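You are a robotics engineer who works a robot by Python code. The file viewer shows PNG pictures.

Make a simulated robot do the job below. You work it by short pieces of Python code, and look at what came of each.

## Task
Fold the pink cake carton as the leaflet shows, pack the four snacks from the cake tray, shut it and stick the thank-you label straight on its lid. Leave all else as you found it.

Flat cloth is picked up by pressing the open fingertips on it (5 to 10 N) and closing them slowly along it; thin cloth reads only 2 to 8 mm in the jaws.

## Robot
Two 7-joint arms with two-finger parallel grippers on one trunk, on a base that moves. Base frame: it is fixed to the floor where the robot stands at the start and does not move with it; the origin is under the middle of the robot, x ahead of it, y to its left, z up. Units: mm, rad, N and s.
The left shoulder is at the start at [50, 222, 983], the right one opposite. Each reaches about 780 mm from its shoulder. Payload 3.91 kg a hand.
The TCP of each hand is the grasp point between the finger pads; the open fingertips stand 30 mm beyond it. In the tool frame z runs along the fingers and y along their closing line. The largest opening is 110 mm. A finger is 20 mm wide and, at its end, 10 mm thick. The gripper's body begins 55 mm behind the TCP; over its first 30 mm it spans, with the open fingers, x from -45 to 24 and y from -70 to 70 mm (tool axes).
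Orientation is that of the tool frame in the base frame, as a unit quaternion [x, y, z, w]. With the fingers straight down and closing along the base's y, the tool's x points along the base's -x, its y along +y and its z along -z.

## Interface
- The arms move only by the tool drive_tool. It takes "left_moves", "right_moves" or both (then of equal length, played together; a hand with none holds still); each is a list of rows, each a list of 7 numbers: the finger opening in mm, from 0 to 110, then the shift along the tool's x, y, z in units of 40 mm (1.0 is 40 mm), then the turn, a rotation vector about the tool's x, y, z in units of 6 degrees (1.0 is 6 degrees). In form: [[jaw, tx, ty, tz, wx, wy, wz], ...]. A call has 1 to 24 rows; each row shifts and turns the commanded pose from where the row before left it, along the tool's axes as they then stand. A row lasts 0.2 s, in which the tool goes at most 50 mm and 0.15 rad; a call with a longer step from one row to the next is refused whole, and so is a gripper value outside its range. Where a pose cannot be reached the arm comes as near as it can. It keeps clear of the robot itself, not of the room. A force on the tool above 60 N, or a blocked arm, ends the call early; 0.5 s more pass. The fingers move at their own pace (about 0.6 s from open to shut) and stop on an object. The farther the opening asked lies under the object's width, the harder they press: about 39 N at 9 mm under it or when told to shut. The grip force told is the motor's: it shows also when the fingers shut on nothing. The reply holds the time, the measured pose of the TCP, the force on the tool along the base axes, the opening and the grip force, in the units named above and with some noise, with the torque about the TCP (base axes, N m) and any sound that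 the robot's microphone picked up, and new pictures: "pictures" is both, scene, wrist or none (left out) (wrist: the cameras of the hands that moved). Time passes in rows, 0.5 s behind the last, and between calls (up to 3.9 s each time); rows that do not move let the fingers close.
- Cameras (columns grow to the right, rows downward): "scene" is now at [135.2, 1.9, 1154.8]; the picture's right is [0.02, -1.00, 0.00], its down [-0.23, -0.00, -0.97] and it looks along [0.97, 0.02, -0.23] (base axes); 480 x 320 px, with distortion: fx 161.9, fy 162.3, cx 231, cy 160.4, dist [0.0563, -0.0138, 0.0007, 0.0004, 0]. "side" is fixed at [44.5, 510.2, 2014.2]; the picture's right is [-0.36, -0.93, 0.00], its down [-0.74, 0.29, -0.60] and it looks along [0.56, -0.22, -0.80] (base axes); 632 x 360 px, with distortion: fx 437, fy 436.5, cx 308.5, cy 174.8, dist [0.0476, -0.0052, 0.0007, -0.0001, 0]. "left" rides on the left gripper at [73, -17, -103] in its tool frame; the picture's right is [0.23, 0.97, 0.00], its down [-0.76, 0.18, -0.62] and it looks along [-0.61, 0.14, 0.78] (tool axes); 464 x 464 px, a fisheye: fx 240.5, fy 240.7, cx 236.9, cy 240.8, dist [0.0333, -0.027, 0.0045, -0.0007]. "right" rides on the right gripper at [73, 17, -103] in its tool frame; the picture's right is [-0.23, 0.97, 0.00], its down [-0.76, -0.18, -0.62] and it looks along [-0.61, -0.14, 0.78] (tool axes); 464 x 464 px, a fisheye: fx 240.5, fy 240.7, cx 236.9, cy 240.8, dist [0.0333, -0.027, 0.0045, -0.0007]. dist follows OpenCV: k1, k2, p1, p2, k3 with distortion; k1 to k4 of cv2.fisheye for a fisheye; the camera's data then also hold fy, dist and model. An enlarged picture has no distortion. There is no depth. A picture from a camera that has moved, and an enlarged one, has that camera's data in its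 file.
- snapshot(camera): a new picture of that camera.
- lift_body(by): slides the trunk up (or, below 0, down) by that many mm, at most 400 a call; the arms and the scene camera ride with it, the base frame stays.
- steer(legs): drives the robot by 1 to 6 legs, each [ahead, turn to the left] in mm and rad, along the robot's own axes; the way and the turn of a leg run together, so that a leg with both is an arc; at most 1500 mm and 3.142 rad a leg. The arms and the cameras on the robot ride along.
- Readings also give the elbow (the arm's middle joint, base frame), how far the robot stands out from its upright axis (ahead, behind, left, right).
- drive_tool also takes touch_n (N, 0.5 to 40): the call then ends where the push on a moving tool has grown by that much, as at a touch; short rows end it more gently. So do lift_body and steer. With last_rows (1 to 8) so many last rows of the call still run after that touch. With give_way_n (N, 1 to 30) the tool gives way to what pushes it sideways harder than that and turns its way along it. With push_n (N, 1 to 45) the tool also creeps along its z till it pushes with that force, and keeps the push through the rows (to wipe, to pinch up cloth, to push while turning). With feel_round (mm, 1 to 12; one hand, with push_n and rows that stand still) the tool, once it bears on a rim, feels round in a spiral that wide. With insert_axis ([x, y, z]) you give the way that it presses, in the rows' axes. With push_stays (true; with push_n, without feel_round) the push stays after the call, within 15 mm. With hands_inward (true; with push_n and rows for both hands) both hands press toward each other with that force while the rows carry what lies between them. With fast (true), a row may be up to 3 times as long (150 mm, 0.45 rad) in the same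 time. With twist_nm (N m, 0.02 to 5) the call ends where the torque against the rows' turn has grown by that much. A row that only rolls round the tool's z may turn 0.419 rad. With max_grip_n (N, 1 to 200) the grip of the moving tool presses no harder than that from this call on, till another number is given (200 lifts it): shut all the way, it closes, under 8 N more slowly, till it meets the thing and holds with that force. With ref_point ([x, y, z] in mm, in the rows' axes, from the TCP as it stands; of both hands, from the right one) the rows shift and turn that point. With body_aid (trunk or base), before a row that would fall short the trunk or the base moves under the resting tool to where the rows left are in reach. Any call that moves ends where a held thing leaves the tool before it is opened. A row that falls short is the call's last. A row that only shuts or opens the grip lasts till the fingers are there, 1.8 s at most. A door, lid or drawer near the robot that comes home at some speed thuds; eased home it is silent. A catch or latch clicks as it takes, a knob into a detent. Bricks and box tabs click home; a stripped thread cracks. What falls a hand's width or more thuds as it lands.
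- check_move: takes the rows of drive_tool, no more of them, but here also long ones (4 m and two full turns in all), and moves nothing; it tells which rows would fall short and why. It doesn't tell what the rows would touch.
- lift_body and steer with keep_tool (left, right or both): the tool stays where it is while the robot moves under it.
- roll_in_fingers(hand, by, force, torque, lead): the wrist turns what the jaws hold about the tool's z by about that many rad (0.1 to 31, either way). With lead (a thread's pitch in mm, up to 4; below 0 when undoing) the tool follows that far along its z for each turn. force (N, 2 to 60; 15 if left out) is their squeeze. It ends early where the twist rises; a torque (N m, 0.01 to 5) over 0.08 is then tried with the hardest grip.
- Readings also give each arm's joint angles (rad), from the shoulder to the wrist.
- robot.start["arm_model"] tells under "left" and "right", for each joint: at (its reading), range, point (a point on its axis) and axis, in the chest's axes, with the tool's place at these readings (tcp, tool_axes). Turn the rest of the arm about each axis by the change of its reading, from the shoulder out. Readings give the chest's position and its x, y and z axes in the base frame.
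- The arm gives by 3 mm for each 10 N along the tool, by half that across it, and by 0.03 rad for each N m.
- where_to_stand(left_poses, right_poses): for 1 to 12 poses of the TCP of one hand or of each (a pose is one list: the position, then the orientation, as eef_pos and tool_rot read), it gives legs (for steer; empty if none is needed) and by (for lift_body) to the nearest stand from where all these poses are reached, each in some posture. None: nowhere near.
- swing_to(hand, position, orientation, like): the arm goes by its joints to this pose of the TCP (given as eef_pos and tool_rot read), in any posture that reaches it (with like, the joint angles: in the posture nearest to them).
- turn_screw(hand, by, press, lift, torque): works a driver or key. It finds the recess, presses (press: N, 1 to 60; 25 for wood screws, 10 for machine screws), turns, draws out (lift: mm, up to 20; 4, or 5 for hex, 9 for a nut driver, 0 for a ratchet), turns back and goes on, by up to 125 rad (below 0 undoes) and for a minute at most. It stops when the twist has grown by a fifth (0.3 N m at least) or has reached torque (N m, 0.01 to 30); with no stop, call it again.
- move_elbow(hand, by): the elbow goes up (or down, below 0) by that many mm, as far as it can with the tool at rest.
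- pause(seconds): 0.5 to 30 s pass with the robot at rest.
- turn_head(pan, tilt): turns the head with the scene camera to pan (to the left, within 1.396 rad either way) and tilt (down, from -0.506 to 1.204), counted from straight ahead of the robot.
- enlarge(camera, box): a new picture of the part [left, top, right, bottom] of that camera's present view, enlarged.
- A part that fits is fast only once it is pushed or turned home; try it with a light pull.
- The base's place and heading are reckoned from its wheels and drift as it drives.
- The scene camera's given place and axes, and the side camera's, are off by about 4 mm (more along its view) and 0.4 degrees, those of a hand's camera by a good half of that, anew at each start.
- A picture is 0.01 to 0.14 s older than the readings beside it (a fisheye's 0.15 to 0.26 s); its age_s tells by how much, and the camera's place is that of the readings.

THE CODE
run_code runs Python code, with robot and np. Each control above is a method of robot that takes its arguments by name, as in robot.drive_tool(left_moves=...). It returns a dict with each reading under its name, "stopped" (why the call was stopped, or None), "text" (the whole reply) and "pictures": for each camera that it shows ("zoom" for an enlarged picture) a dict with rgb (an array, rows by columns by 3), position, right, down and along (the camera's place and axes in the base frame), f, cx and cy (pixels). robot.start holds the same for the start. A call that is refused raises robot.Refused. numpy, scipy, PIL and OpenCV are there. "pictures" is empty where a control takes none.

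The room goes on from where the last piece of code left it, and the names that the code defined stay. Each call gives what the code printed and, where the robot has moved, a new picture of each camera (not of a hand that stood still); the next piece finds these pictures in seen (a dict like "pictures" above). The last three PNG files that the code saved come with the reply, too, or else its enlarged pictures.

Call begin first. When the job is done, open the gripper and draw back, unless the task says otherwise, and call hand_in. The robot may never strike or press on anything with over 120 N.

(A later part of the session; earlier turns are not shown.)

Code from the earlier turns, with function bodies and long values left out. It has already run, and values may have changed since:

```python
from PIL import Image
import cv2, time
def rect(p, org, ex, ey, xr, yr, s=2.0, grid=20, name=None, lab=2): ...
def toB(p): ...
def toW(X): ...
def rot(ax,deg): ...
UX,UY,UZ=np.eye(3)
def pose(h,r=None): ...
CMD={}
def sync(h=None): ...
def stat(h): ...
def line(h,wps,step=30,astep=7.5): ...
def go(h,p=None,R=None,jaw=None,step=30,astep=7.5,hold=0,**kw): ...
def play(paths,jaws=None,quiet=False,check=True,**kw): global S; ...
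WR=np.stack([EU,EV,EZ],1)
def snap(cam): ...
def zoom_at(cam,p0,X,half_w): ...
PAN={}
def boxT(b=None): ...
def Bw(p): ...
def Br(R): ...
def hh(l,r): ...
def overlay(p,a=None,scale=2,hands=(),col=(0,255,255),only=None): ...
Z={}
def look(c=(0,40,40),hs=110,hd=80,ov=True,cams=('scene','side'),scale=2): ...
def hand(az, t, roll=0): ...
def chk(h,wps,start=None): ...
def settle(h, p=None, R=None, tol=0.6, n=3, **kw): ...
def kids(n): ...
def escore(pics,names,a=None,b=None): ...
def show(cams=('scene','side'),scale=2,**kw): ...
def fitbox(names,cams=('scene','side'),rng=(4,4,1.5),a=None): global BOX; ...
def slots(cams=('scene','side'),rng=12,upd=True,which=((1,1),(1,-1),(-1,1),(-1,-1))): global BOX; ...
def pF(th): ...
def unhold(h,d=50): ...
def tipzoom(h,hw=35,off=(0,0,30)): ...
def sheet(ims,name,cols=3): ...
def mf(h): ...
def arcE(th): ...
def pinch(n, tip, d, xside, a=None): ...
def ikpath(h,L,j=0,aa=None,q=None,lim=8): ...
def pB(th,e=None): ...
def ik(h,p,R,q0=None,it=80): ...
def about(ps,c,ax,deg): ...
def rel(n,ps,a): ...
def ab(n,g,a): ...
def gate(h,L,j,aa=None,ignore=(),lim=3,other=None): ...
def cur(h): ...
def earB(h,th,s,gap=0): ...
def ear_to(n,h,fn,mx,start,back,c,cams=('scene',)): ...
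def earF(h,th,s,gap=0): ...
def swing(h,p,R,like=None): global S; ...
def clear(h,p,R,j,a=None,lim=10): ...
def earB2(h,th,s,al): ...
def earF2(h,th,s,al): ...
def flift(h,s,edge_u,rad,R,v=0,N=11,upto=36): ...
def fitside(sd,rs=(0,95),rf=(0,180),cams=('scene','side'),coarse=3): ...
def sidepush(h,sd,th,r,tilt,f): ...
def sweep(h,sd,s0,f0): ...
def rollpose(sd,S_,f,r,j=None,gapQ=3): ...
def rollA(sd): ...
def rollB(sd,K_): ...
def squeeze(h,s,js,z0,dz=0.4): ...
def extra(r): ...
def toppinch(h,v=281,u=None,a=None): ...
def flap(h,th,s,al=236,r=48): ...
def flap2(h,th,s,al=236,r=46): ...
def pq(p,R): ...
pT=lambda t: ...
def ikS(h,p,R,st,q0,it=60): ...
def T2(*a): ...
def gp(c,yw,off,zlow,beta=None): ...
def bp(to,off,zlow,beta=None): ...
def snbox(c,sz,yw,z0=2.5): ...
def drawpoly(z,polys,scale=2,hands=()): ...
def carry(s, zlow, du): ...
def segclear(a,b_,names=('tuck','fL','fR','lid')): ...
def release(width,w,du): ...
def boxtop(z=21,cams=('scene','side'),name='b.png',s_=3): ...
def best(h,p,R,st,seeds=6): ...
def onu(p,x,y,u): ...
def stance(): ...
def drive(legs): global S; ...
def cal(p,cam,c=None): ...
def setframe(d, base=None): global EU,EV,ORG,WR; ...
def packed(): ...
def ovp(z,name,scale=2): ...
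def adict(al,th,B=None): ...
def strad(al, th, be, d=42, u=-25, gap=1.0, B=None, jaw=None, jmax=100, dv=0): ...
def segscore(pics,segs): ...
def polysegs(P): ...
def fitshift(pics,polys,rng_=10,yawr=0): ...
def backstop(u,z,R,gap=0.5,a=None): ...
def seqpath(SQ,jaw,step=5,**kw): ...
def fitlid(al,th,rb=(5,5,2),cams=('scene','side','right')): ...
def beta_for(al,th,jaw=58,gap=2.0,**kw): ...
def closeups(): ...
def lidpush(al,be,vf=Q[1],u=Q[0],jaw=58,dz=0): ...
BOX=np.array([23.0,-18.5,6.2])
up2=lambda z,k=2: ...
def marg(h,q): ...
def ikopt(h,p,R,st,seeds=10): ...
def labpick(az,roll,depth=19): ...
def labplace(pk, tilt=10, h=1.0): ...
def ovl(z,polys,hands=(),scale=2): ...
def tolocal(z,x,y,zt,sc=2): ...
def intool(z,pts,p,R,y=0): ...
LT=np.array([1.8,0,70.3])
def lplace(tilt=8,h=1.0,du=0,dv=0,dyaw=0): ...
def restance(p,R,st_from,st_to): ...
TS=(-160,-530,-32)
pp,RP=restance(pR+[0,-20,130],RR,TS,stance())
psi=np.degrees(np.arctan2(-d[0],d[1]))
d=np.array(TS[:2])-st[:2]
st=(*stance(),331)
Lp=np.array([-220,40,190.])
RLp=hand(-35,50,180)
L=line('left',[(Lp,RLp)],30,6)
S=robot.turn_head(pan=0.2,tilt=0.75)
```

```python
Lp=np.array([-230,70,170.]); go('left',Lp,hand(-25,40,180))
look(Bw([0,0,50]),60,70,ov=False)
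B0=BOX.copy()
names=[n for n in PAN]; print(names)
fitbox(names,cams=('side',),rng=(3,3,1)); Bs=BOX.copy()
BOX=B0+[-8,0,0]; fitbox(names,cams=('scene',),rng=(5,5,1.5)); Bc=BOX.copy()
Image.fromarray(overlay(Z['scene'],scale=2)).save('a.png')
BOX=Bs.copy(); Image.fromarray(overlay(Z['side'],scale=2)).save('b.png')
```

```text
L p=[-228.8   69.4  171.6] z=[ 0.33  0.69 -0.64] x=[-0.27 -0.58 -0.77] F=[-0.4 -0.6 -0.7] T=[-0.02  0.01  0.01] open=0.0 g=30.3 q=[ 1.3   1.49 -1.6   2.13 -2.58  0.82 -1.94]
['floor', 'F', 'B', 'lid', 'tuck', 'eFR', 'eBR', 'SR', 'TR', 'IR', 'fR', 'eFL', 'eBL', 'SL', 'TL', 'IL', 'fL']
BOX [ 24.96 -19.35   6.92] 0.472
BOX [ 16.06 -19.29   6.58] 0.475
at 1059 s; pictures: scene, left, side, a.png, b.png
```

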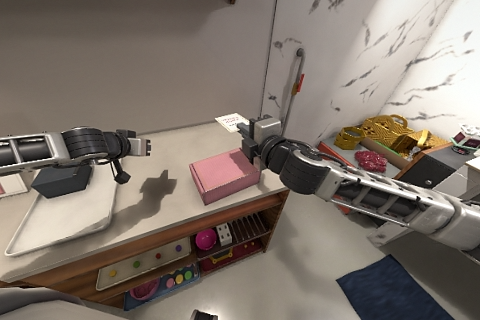

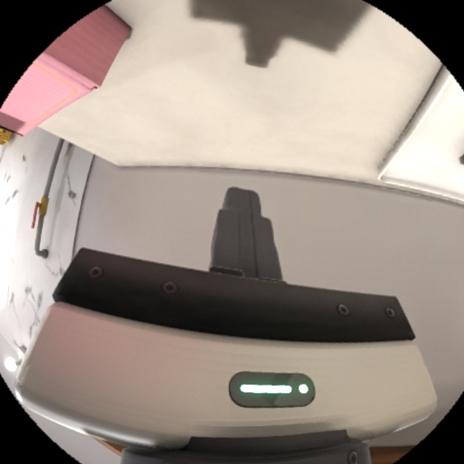

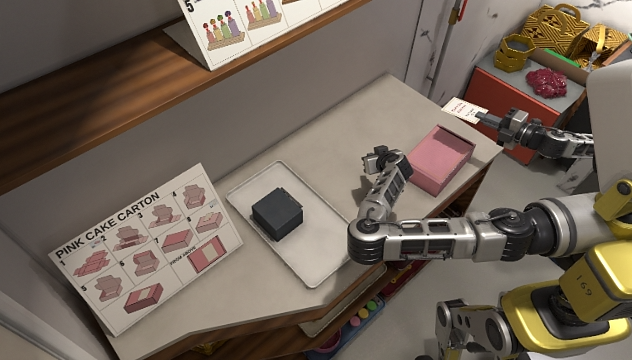

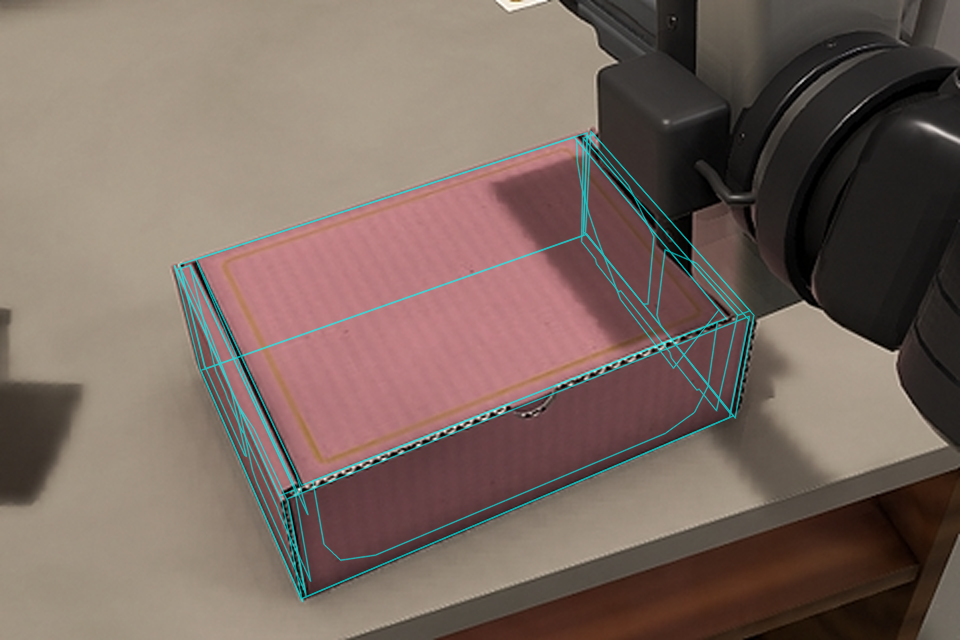

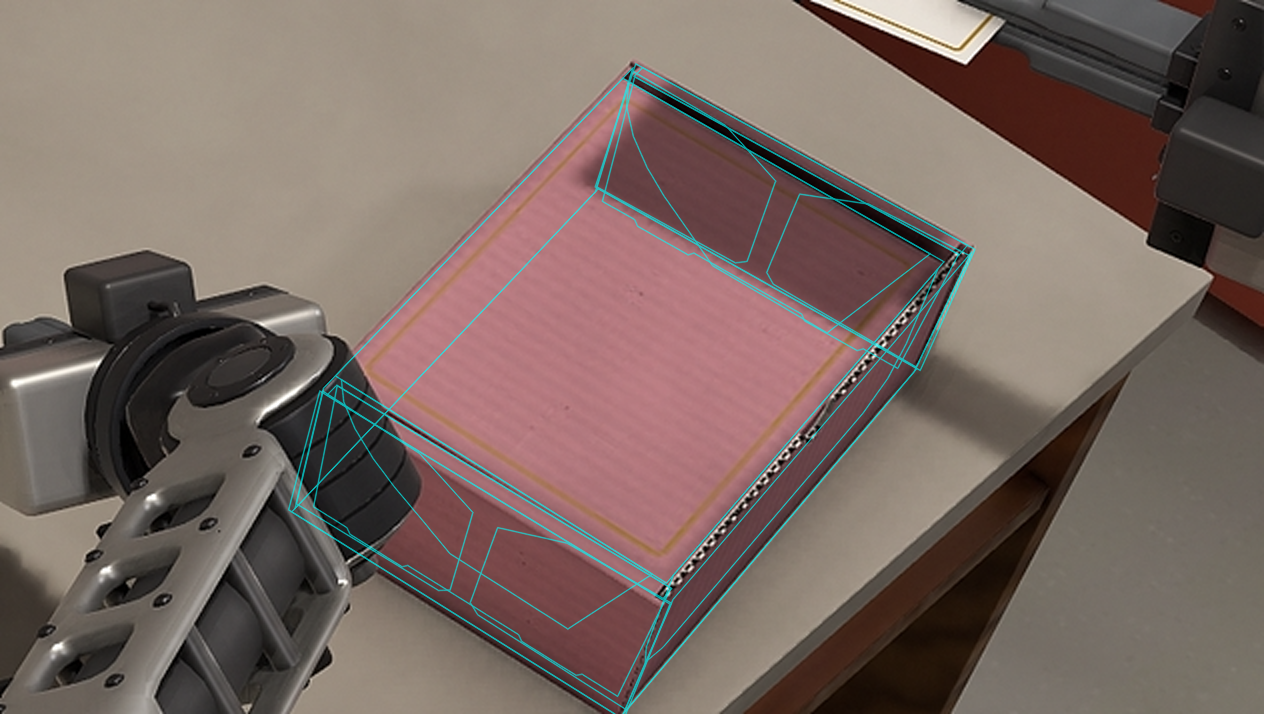

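```python
H=cv2.getPerspectiveTransform(np.float32([(309.5,390),(581,397),(601,576),(336,569)]),np.float32([(-113,74.5),(113,74.5),(113,-74),(-113,-74)]))
q_=cv2.perspectiveTransform(np.float32([[(426,415),(517,417),(533,554),(443,551)]]),H)[0]; print(q_.round(1),q_.mean(0))
setframe([-8.7,-0.5,0]); BOX=np.array([24.8,-18.9,6.65]); sync()
go('left',[-255,85,170.],hand(-20,38,180))
p1,R1=lplace(8,h=20)
L=line('right',[(p1+[0,0,60],R1)],20,4); gate('right',L,0); play({'right':L})
L=line('right',[(p1,R1)],10,4); gate('right',L,0); play({'right':L})
settle('right',p1,R1,n=1)
look(Bw([0,0,70]),50,62,ov=False)
boxtop(74,name='c.png',s_=2.6)
```

```text
[[-18.4  56.6]
 [ 57.6  56.9]
 [ 57.1 -56.8]
 [-19.3 -56.3]] [19.25  0.08]
L p=[-257.    86.2  169.8] z=[ 0.26  0.74 -0.62] x=[-0.21 -0.58 -0.78] F=[0.3 0.2 0.4] T=[-0.01  0.01 -0.01] open=0.0 g=30.4 q=[ 1.27  1.55 -1.59  2.1  -2.64  0.8  -1.86]
clear {}
R p=[ 51.6 -85.5 173.6] z=[-0.12  0.98 -0.14] x=[0.99 0.12 0.  ] F=[ 0.1  0.5 -0.2] T=[ 0.03 -0.    0.02] open=0.0 g=4.7 q=[ 0.84  0.44 -1.38  1.88 -0.38 -0.7  -0.26]
clear {}
R p=[ 51.7 -85.5 113.5] z=[-0.12  0.98 -0.13] x=[0.99 0.12 0.  ] F=[-0.4 -0.1  0.2] T=[ 0.01  0.01 -0.02] open=0.0 g=4.5 q=[ 0.69  0.4  -1.35  1.73 -0.62 -0.58 -0.14]
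R p=[ 50.3 -83.3 111.8] z=[-0.11  0.98 -0.14] x=[ 0.99  0.11 -0.  ] F=[0.6 1.  0.2] T=[0.   0.01 0.03] open=0.0 g=4.5 q=[ 0.7   0.39 -1.36  1.72 -0.61 -0.59 -0.14]
at 1064 s; pictures: scene, right, left, side, a.png, b.png, c.png
```

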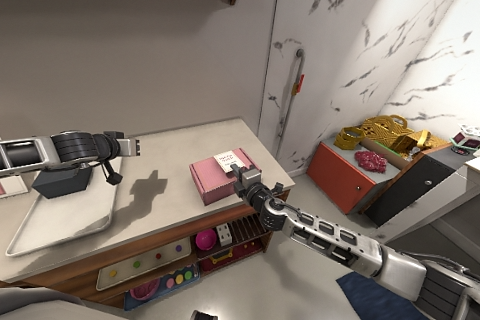

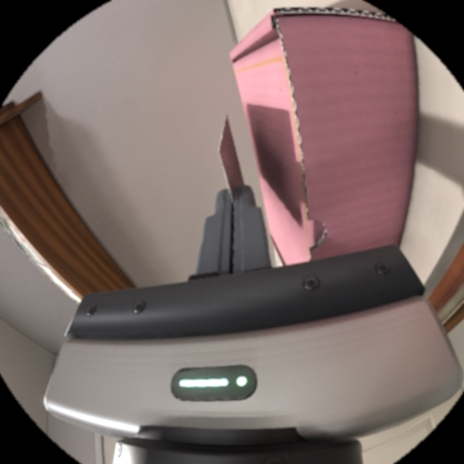

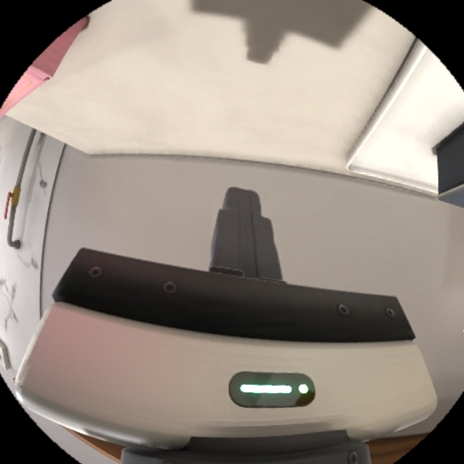

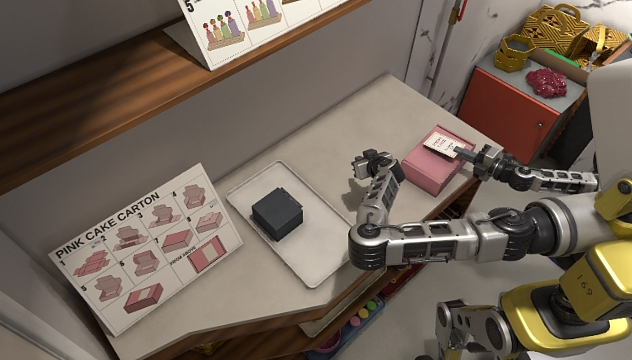

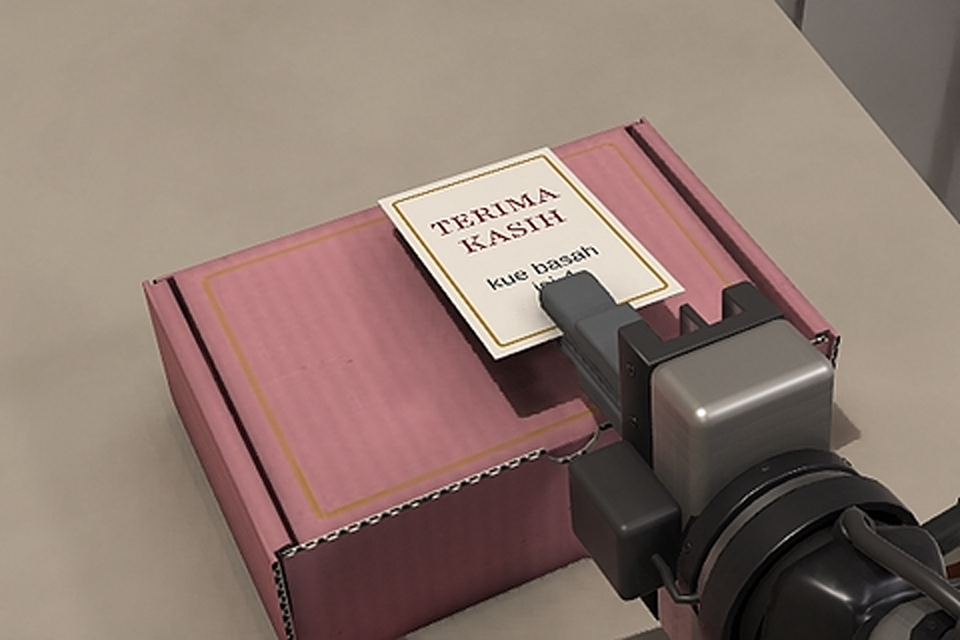

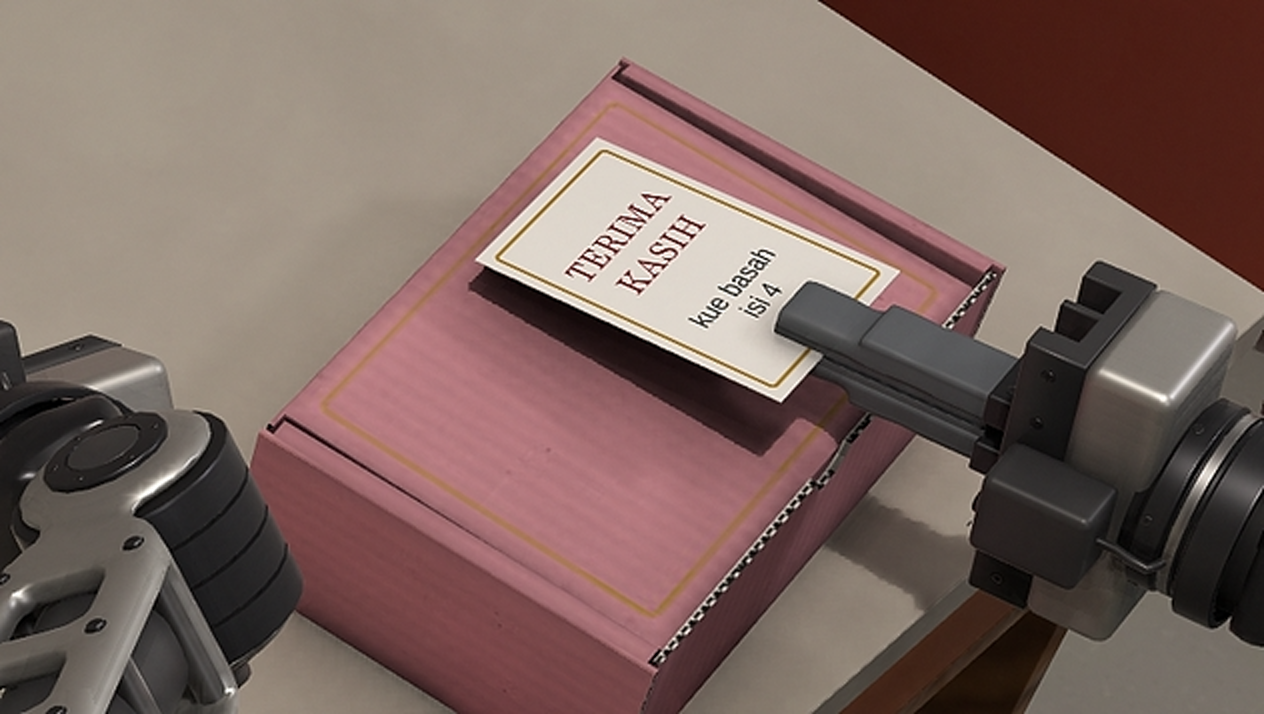

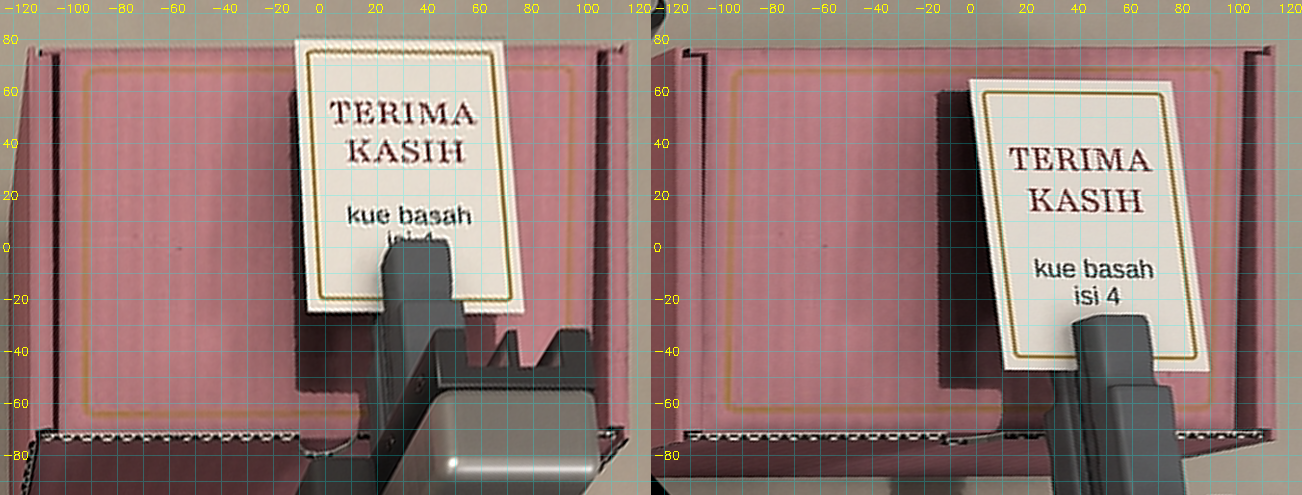

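```python
def tobox(X):
    Rb_,t=boxT(); return (np.asarray(X)-t)@Rb_
sc=[(378,200),(549,148),(683,290),(495,358)]; sd=[(475,262),(598,138),(901,272),(781,402)]
C=[]
for a,b_ in zip(sc,sd):
    X,e=T2((Z['scene'],*a),(Z['side'],*b_)); C.append(tobox(X)); print(tobox(X).round(1),e)
C=np.array(C); print('centre',C.mean(0).round(1),'yaw',np.degrees([np.arctan2(*(C[1]-C[0])[1::-1]),np.arctan2(*(C[2]-C[3])[1::-1]),-np.arctan2(*(C[0]-C[3])[:2]),-np.arctan2(*(C[1]-C[2])[:2])]).round(2))
p,R=pose('right'); print('model',[tobox(p+R@(LT+[a,0,b_])).round(1) for a,b_ in ((-38.1,57.3),(38.1,57.3),(38.1,-57.3),(-38.1,-57.3))])
def lidrect(z,s=4,al=1.0,z0=73.7,grid=0,xr=(-120,120),yr=(-85,85)):
    Rb_,t=boxT(); Rl=Rb_@rot(np.array([1.,0,0]),al)
    return rect(z,toB(t+[0,0,z0]),WR@Rl[:,0],WR@Rl[:,1],xr,yr,s=s,grid=grid)
def goldline(im,horiz,c,rng_,w=3.5,s=4):
    # centre of the gold line near c, over the stretch rng_
    f=im.astype(float); g=(f[...,1]-f[...,2])/(f.sum(-1)+1); pts=[]
    for a in np.arange(rng_[0],rng_[1],3.):
        if horiz:
            i0=int((85-c-w)*s); j=int((a+120)*s); pr=g[i0:i0+int(2*w*s)+1,j:j+3*s].mean(1); co=85-(i0+np.arange(len(pr)))/s
        else:
            j0=int((c-w+120)*s); i=int((85-a)*s); pr=g[i-3*s:i,j0:j0+int(2*w*s)+1].mean(0); co=(j0+np.arange(len(pr)))/s-120
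        pr=pr-np.median(pr); wgt=np.maximum(pr-0.4*pr.max(),0)
        if pr.max()>0.012: pts.append((a+1.5,(wgt*co).sum()/wgt.sum()))
    pts=np.array(pts)
    if len(pts)<4: return None
    for _ in range(2):
        k,b_=np.polyfit(*pts.T,1); r=abs(pts[:,1]-k*pts[:,0]-b_); pts=pts[r<=max(0.4,2*np.median(r))]
    return round(b_+k*np.mean(rng_),2),round(np.degrees(np.arctan(k))*(1 if horiz else -1),2),len(pts)
for c in ('scene','side'):
    im=lidrect(Z[c])
    print(c,'back',goldline(im,True,68,(-88,88)),'front',goldline(im,True,-63,(-88,5)),'left',goldline(im,False,-93,(-56,62)),'right',goldline(im,False,94,(-20,62)))
```

```text
[-19.2  58.3  92.9] [0.9, 0.9]
[57.8 57.4 92.4] [0.5, 0.5]
[ 54.3 -56.4 110.8] [0.5, 0.5]
[-20.5 -55.1 109.8] [0.6, 0.6]
centre [ 18.1   1.1 101.5] yaw [-0.69 -0.98 -0.68 -1.76]
model [array([-18. ,  59.5,  93.8]), array([58.2, 59.2, 93.6]), array([ 57.9, -54.2, 109.9]), array([-18.3, -53.9, 110. ])]
scene back (np.float64(67.72), np.float64(0.4), 33) front (np.float64(-62.95), np.float64(0.27), 31) left (np.float64(-92.25), np.float64(0.08), 40) right (np.float64(94.17), np.float64(-0.39), 28)
side back (np.float64(67.84), np.float64(0.3), 59) front (np.float64(-61.95), np.float64(0.23), 31) left (np.float64(-94.32), np.float64(-0.42), 40) right (np.float64(92.34), np.float64(-0.69), 28)
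at 1064 s; pictures: none, as the robot has not moved
```

```python
p1,R1=lplace(8,h=5,du=0.3,dv=1.0,dyaw=0.9)
go('right',p1,R1,step=4); settle('right',p1,R1,n=1)
look(Bw([10,0,75]),40,53,ov=False)
def labmeas(z,pR=None):
    p,R=pose('right'); c=p+R@LT
    im=rect(z,toB(c),WR@R[:,0],WR@R[:,2],(-120,120),(-85,85),s=4,grid=0)
    r=dict(top=goldline(im,True,52.3,(-28,28)),left=goldline(im,False,-33.5,(-46,46)),right=goldline(im,False,33.5,(-30,46)))
    Rb_,t=boxT(); y0=np.degrees(np.arctan2((Rb_.T@R[:,0])[1],(Rb_.T@R[:,0])[0]))
    return r,round(y0,2),tobox(c).round(1)
for c in ('scene','side'):
    im=lidrect(Z[c],al=1.6,z0=73.3)
    print(c,'back',goldline(im,True,68,(-88,-25)),'front',goldline(im,True,-63,(-88,-5)),'left',goldline(im,False,-93,(-56,62)),'right',goldline(im,False,94,(-20,62)))
    print(labmeas(Z[c]))
sheet([lidrect(Z[c],s=2.7,al=1.6,z0=73.3,grid=10) for c in ('scene','side')],'c.png',2)
```

```text
R p=[ 52.5 -82.3  98.7] z=[-0.13  0.98 -0.14] x=[0.99 0.13 0.  ] F=[-0.5 -0.2 -0.2] T=[ 0.02 -0.01 -0.02] open=0.0 g=4.6 q=[ 0.67  0.39 -1.34  1.68 -0.67 -0.53 -0.11]
R p=[ 52.3 -83.2  96.5] z=[-0.13  0.98 -0.14] x=[0.99 0.14 0.  ] F=[ 0.  -0.4 -0.3] T=[ 0.02  0.05 -0.04] open=0.0 g=4.6 q=[ 0.66  0.39 -1.33  1.67 -0.69 -0.52 -0.1 ]
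scene back (np.float64(66.98), np.float64(0.28), 21) front (np.float64(-62.27), np.float64(0.22), 28) left (np.float64(-92.06), np.float64(0.18), 40) right (np.float64(94.44), np.float64(-0.01), 28)
({'top': (np.float64(52.51), np.float64(-0.18), 19), 'left': (np.float64(-33.28), np.float64(-0.49), 31), 'right': (np.float64(34.31), np.float64(-0.48), 26)}, np.float64(1.15), array([20.3,  2.6, 86.9]))
side back (np.float64(67.38), np.float64(0.22), 21) front (np.float64(-61.83), np.float64(0.21), 28) left (np.float64(-94.04), np.float64(0.09), 40) right (np.float64(92.43), np.float64(-0.07), 28)
({'top': (np.float64(52.13), np.float64(-0.29), 19), 'left': (np.float64(-34.75), np.float64(-0.43), 31), 'right': (np.float64(32.74), np.float64(-0.45), 26)}, np.float64(1.15), array([20.3,  2.6, 86.9]))
at 1066 s; pictures: scene, right, side, a.png, b.png, c.png
```

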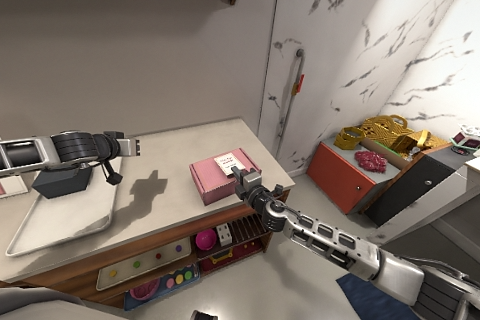

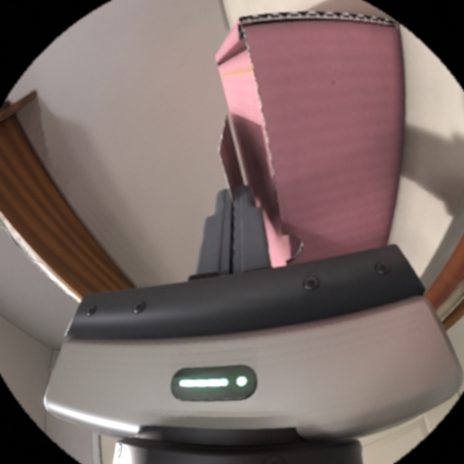

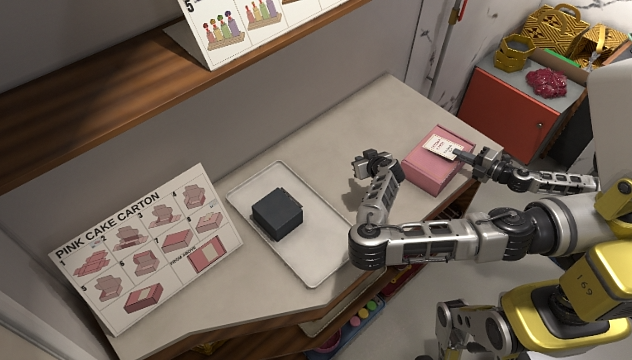

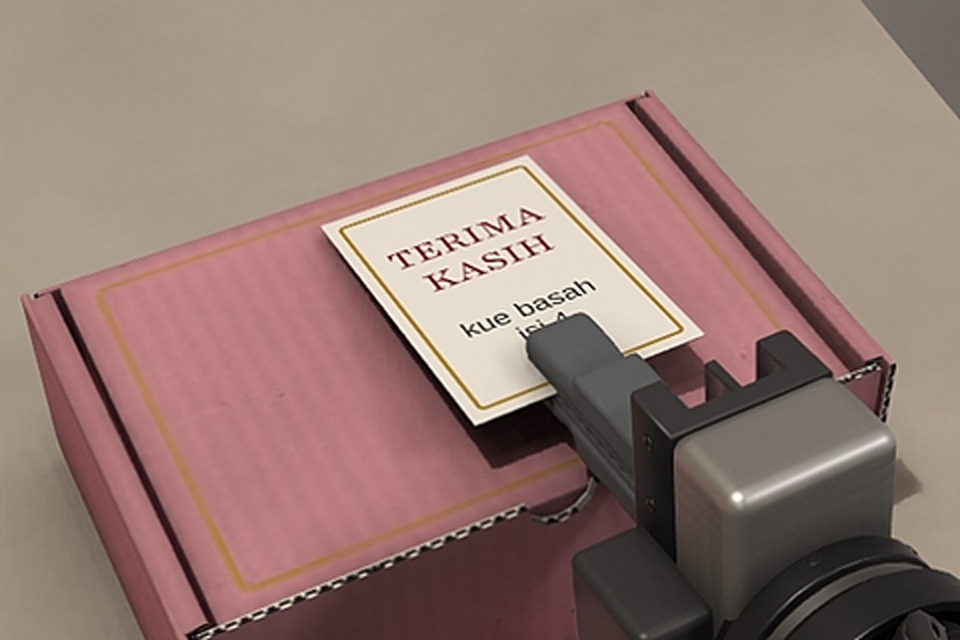

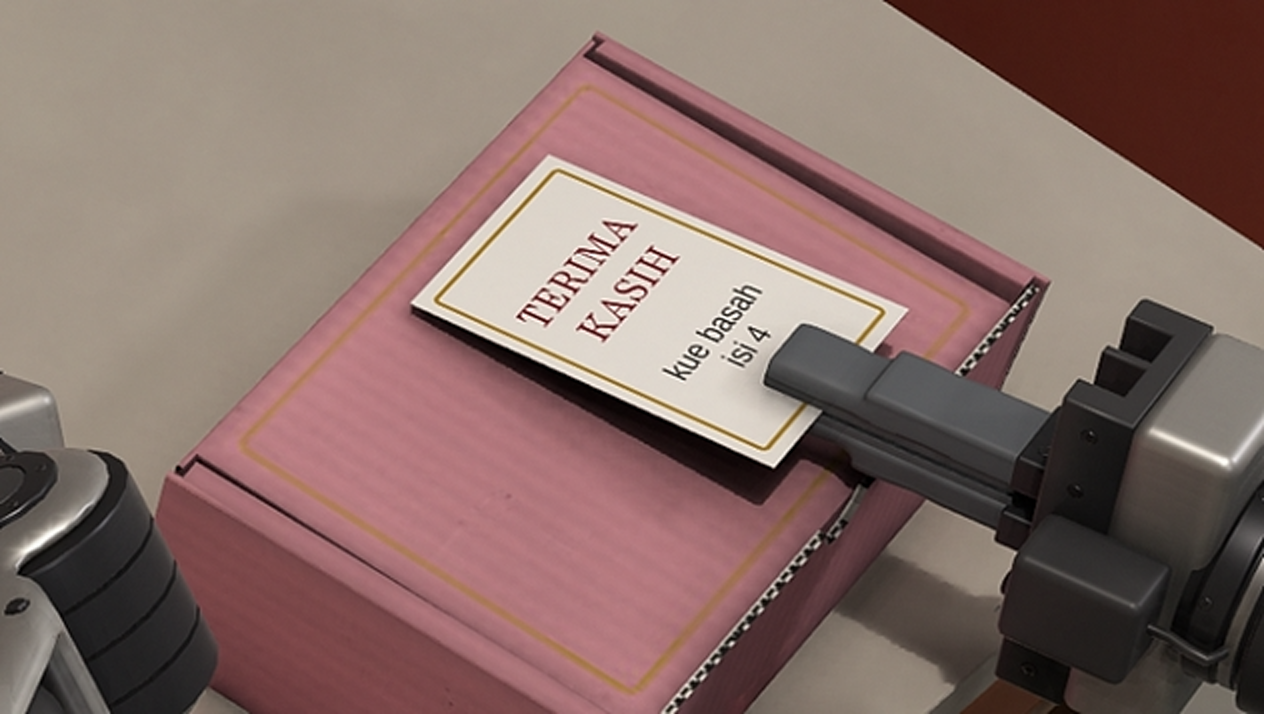

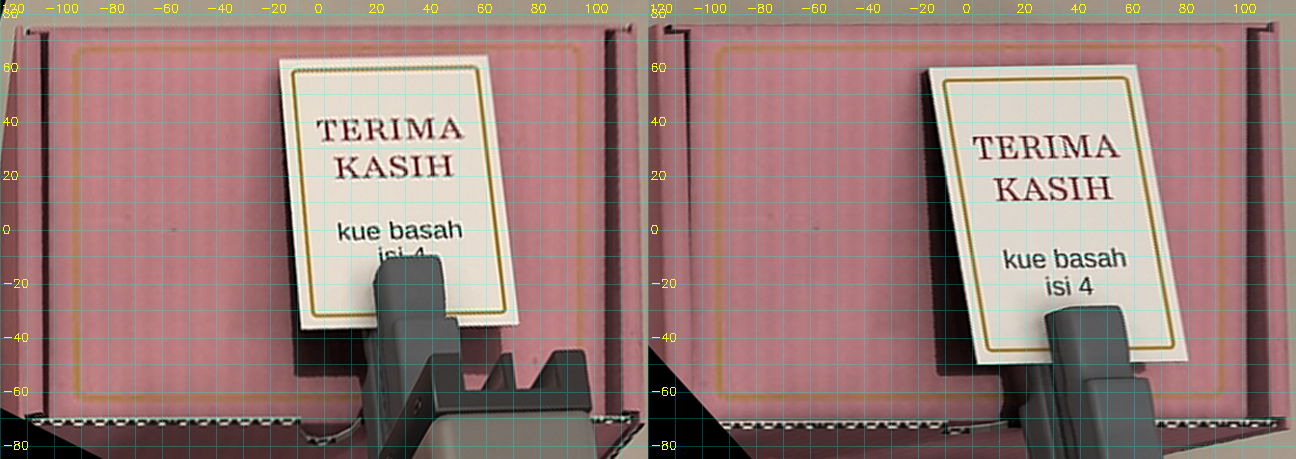

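```python
p,R=CMD['right']; c=p+R@LT; M=rot(UZ,-0.55)
go('right',c+M@(p-c)+[-0.4,0.2,0],M@R,step=2,hold=1)
RL=Br(hand(-75,88,180)); RL=Br(hand(-90,88,180))
tipL=Bw([19.7,49,75]); pL=tipL-RL[:,2]*32
L=line('left',[(np.array([-150,70,200.]),hand(-50,65,180)),(pL+[0,0,70],RL)],25,5)
gate('left',L,0,other=cur('right'))
print(chk('left',[(np.array([-150,70,200.]),hand(-50,65,180)),(pL+[0,0,70],RL),(pL,RL)]))
play({'left':L})
go('left',pL+[0,0,25],RL,step=12); settle('left',pL+[0,0,25],RL,n=1)
stat('right'); print(toW(S['left_elbow']))
look(Bw([10,0,75]),40,53,ov=False)
Z['left']=snap('left'); Image.fromarray(up2(Z['left'])).save('c.png')
```

```text
R p=[ 52.2 -83.5  95.9] z=[-0.13  0.98 -0.14] x=[0.99 0.13 0.  ] F=[ 0.  -0.4  0.4] T=[-0.05  0.01  0.03] open=0.0 g=4.7 q=[ 0.66  0.38 -1.33  1.67 -0.69 -0.53 -0.1 ]
clear {'hand': (87.7, 'tip-', 'tip-', 17)}
left hand would fall short: row 2, 3 (row 2: joint 7 at its end (1 is at the shoulder); short by 101.0 mm and 0.367 rad; another posture of the arm reaches the last pose; with body_aid the robot looks for a place from which the rows are in reach)
Traceback (most recent call last):
  File "code186", line 9, in <module>
    play({'left':L})
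    ~~~~^^^^^^^^^^^^
  File "code17", line 14, in play
    if 'every row is in reach' not in c['text']: raise Short(f'chunk {i}: '+c['text'])
                                                 ^^^^^^^^^^^^^^^^^^^^^^^^^^^^^^^^^^^^^
Short: chunk 0: left hand would fall short: row 14, 15, 16, 17, 18 (row 14: joint 7 at its end (1 is at the shoulder); short by 15.0 mm and 0.052 rad; another posture of the arm reaches the last pose; with body_aid the robot looks for a place from which the rows are in reach)
at 1067 s; pictures: scene, side
```

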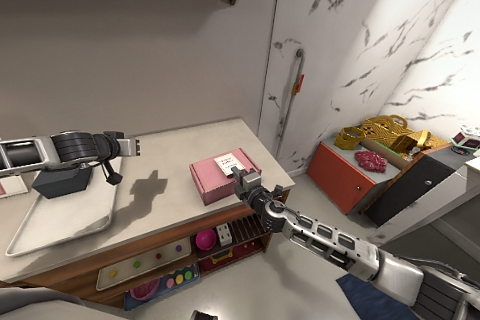

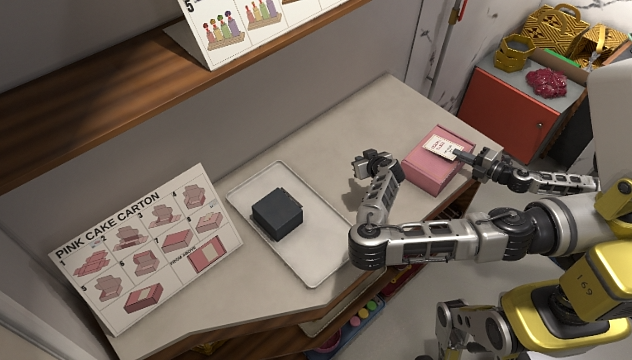

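```python
st=(*stance(),toW(S['chest position'])[2]); print(st)
RL=Br(hand(-90,90,0)); pL=tipL-RL[:,2]*32
for sg in (1,-1):
    wps=[(np.array([-200,80,210.]),hand(-30,50,180+sg*60)),(np.array([-130,65,210.]),hand(-50,65,180+sg*120)),(pL+[0,0,80],RL),(pL,RL)]
    q=np.array(S['left_joint angles']); out=[]
    for p_,R_ in wps:
        q,e,el,wr=ikS('left',p_,R_,st,q); out.append((q.round(2),round(e,3),el.round()))
    print(sg,*out,sep='\n'); print(chk('left',wps))
```

```text
(np.float64(-148.74031095720744), np.float64(-528.7082547895897), np.float64(-31.984037186468598), np.float64(379.49999999999994))
1
(array([ 2.24,  1.25, -2.49,  2.07, -2.31,  0.85, -2.92]), np.float64(0.139), array([-498., -142.,  432.]))
(array([ 2.02,  0.8 , -2.49,  2.07, -2.78,  0.82, -2.92]), np.float64(0.901), array([-378.,  -89.,  459.]))
(array([ 1.68,  0.11, -2.49,  0.4 , -2.78, -1.82, -2.92]), np.float64(1.548), array([-171., -106.,  397.]))
(array([ 1.54,  0.12, -2.49,  0.4 , -2.78, -1.66, -2.92]), np.float64(1.655), array([-175., -104.,  355.]))
left hand would fall short: row 2, 3, 4, 5, 6, 7 (row 2: joint 3, 7 at its end (1 is at the shoulder); short by 9.0 mm and 0.175 rad; another posture of the arm reaches the last pose; with body_aid the robot looks for a place from which the rows are in reach)
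-1
(array([ 1.39,  1.4 , -1.45,  2.01, -2.11,  1.  , -1.29]), np.float64(0.001), array([-519., -155.,  369.]))
(array([ 1.42,  1.12, -1.37,  1.78, -1.77,  1.24, -0.69]), np.float64(0.001), array([-453., -107.,  361.]))
(array([ 1.5 ,  0.34, -1.43,  1.02, -1.69,  1.63, -0.22]), np.float64(0.002), array([-226.,  -83.,  361.]))
(array([ 1.37,  0.31, -1.47,  0.96, -1.75,  1.49, -0.25]), np.float64(0.001), array([-222.,  -89.,  324.]))
every row is in reach
at 1067 s; pictures: scene, side
```

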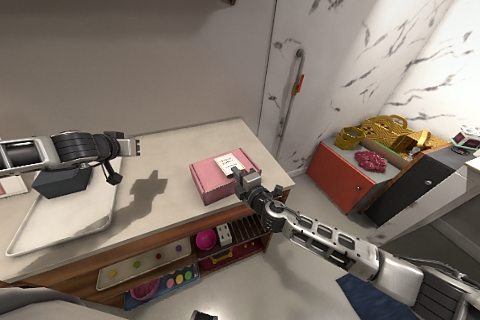

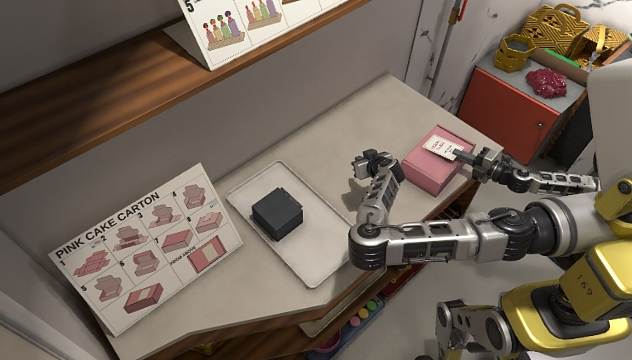

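```python
L=line('left',wps[:3],25,7)
assert gate('left',L,0,other=cur('right'))
play({'left':L})
go('left',pL+[0,0,22],RL,step=12); settle('left',pL+[0,0,22],RL,n=1)
stat('right'); print(toW(S['left_elbow']))
look(Bw([10,0,75]),40,53,ov=False)
Z['left']=snap('left'); Image.fromarray(up2(Z['left'])).save('c.png')
print(labmeas(Z['scene']))
```

```text
clear {'hand': (93.2, 'tip+', 'tip-', 21)}
L p=[ 37.1  32.9 186.7] z=[-0.   -0.01 -1.  ] x=[ 0.99  0.12 -0.  ] F=[-0.  -0.3  0.1] T=[-0.01  0.   -0.02] open=0.0 g=30.2 q=[ 1.51  0.34 -1.46  1.01 -1.66  1.62 -0.22]
L p=[ 37.1  32.6 128.9] z=[ 0. -0. -1.] x=[0.99 0.12 0.  ] F=[-0.6  0.3  0.4] T=[-0.03  0.    0.02] open=0.0 g=30.1 q=[ 1.42  0.33 -1.49  0.99 -1.7   1.51 -0.24]
L p=[ 38.   33.1 127.2] z=[ 0. -0. -1.] x=[0.99 0.12 0.  ] F=[ 0.3 -0.2 -0.3] T=[ 0.    0.03 -0.01] open=0.0 g=30.4 q=[ 1.42  0.33 -1.49  0.98 -1.7   1.51 -0.24]
R p=[ 52.4 -83.4  96.2] z=[-0.12  0.98 -0.14] x=[0.99 0.13 0.  ] F=[ 0.1 -0.   1. ] T=[0.   0.   0.02] open=0.0 g=4.8 q=[ 0.66  0.38 -1.33  1.67 -0.69 -0.53 -0.1 ]
[-223.22  -84.44  338.4 ]
({'top': (np.float64(52.17), np.float64(-0.19), 19), 'left': (np.float64(-34.79), np.float64(-0.39), 31), 'right': (np.float64(32.8), np.float64(-0.34), 26)}, np.float64(0.54), array([21.1,  2.4, 86.6]))
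at 1073 s; pictures: scene, left, side, a.png, b.png, c.png
```

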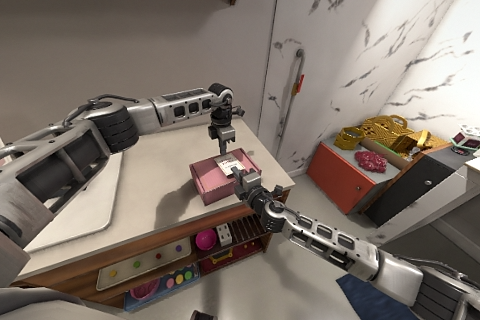

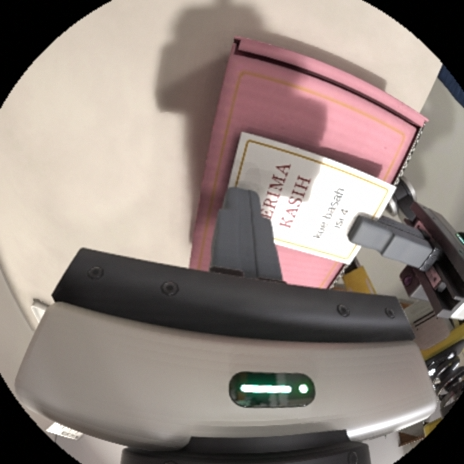

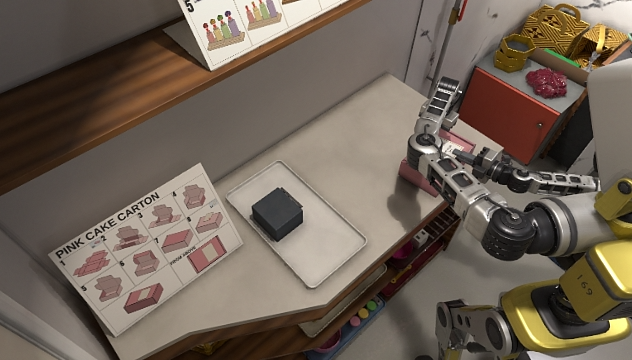

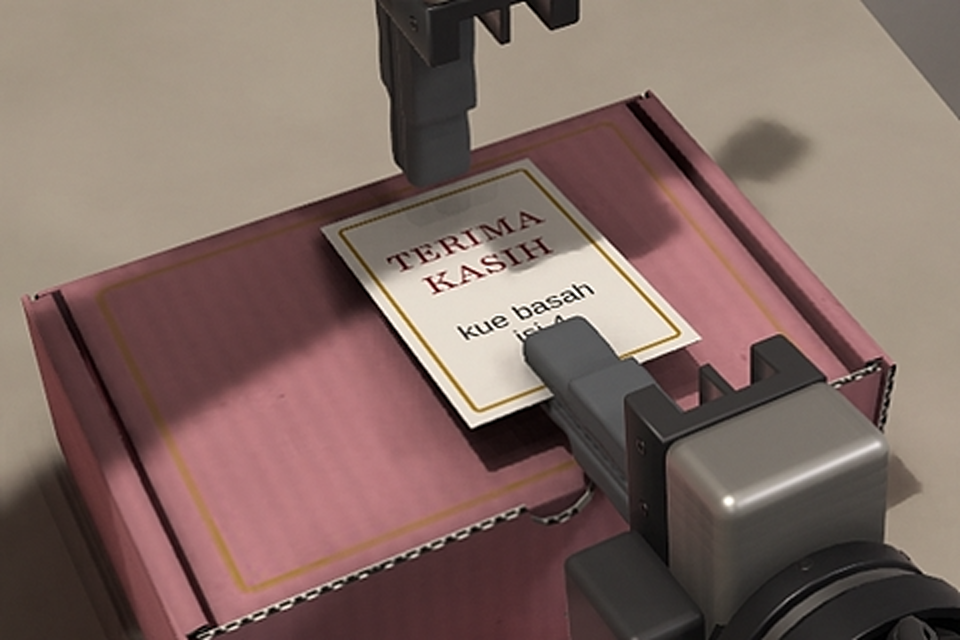

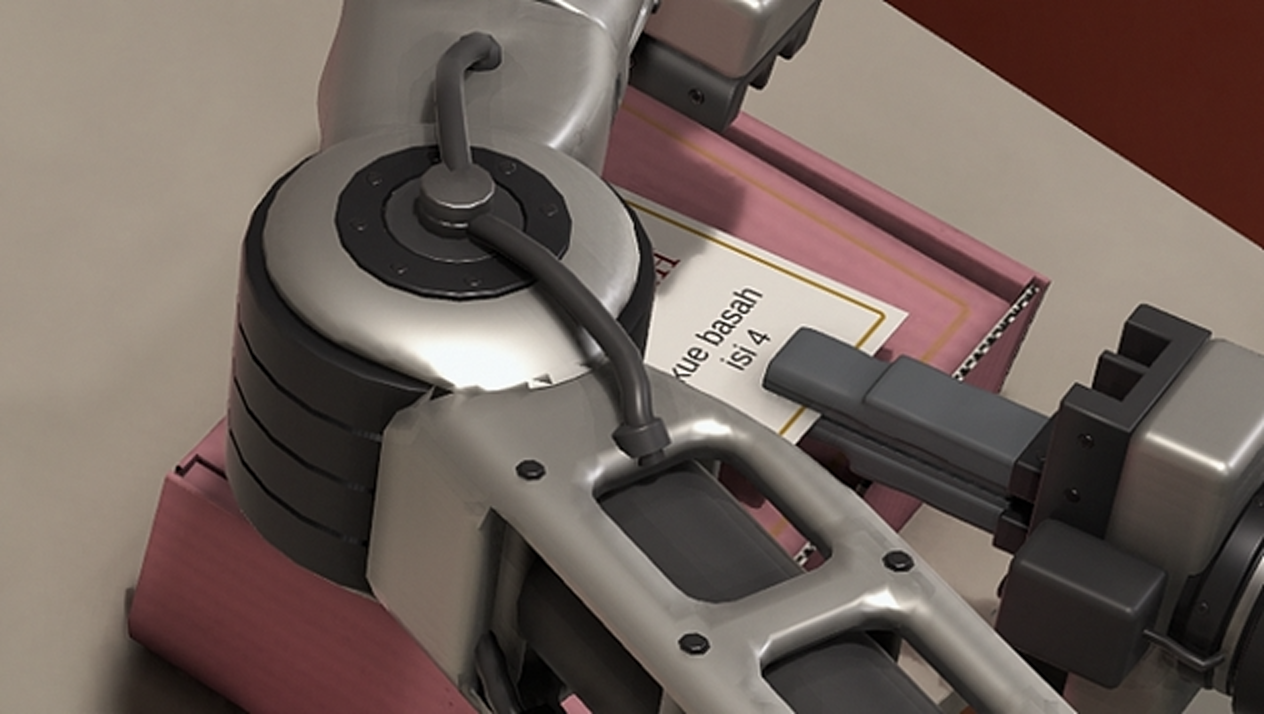

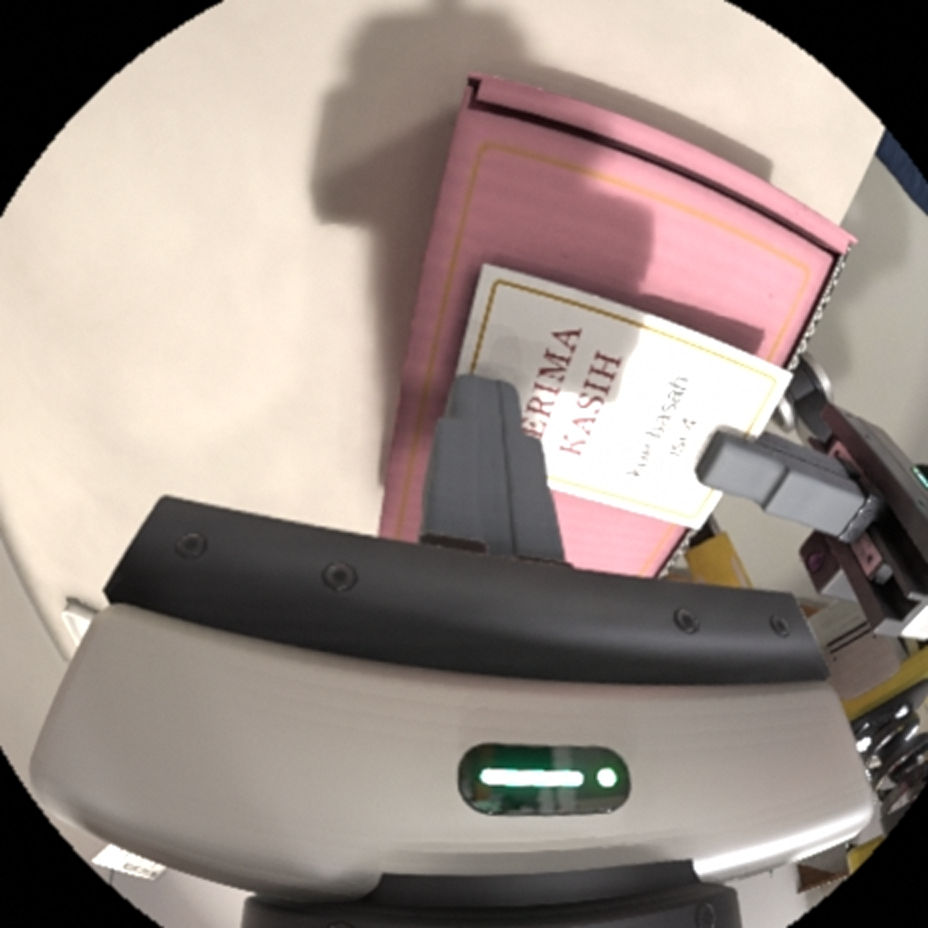

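```python
p,R=CMD['right']
go('right',p+[0.2,0,-3.0],R,step=1,hold=2)
pL2=Bw([19.7,56,75])-RL[:,2]*32
go('left',pL2+[0,0,8],RL,step=5,hold=2)
Z['scene']=zoom_at('scene',snap('scene'),toB(Bw([15,10,80])),40); print(labmeas(Z['scene']))
go('left',pL2+[0,0,-3],RL,step=0.7,touch_n=3)
print(S['stopped'])
S=robot.pause(seconds=0.6); stat('left'); stat('right'); extra(S)
look(Bw([10,0,75]),40,53,ov=False,cams=('scene',))
Z['left']=snap('left'); Image.fromarray(up2(Z['left'])).save('b.png')
Image.fromarray(up2(tipzoom('right',60,off=(0,0,70)))).save('c.png')
print(labmeas(Z['scene']))
```

```text
>> lFm [ 0.03  0.13 -0.08] | rFm [ 0.19 -0.06  0.07]
R p=[ 50.4 -83.2  94.7] z=[-0.13  0.98 -0.14] x=[ 0.99  0.13 -0.  ] F=[-0.2 -0.5 -1. ] T=[-0.01 -0.03 -0.03] open=0.0 g=4.5 q=[ 0.65  0.38 -1.33  1.66 -0.7  -0.52 -0.1 ]
  >> lFm [-0.09  0.17  0.1 ] | rFm [ 0.13  0.35 -0.05]
L p=[ 39.   37.1 116.7] z=[-0.  0. -1.] x=[ 0.99  0.11 -0.  ] F=[ 1.   0.6 -0.3] T=[-0.04 -0.01  0.01] open=0.0 g=30.5 q=[ 1.4   0.31 -1.5   0.93 -1.71  1.49 -0.27]
({'top': (np.float64(49.3), np.float64(-0.09), 19), 'left': (np.float64(-33.48), np.float64(-0.41), 31), 'right': (np.float64(33.69), np.float64(-0.38), 26)}, np.float64(0.61), array([18.8,  2.8, 85.3]))
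  >> stopped in row 16 (left hand): the force on the tool changed by as much as was asked; the commanded pose now lies on the row's line, as far along as the tool got
L p=[ 38.3  37.  106.6] z=[-0.  0. -1.] x=[ 0.99  0.11 -0.  ] F=[-0.6 -0.3  0. ] T=[0.   0.   0.01] open=0.0 g=30.5 q=[ 1.39  0.3  -1.51  0.92 -1.72  1.48 -0.28]
stopped in row 16 (left hand): the force on the tool changed by as much as was asked; the commanded pose now lies on the row's line, as far along as the tool got
L p=[ 39.2  37.9 107.4] z=[-0.  0. -1.] x=[ 0.99  0.11 -0.  ] F=[ 0.   1.3 -0.1] T=[ 0.   -0.02 -0.01] open=0.0 g=30.1 q=[ 1.39  0.31 -1.51  0.93 -1.72  1.48 -0.27]
R p=[ 50.2 -83.4  94.5] z=[-0.13  0.98 -0.14] x=[0.99 0.13 0.  ] F=[-0.7 -0.6 -0.3] T=[-0.04 -0.    0.01] open=0.1 g=4.8 q=[ 0.65  0.38 -1.33  1.66 -0.7  -0.52 -0.1 ]
  >> lFm [-0.12  0.19  0.52] | rFm [-0.05 -0.05  0.02]
({'top': (np.float64(49.26), np.float64(-0.08), 13), 'left': (np.float64(-33.45), np.float64(-0.43), 31), 'right': (np.float64(33.72), np.float64(-0.34), 26)}, np.float64(0.67), array([18.8,  2.7, 84.7]))
at 1080 s; pictures: scene, right, left, side, a.png, b.png, c.png
```

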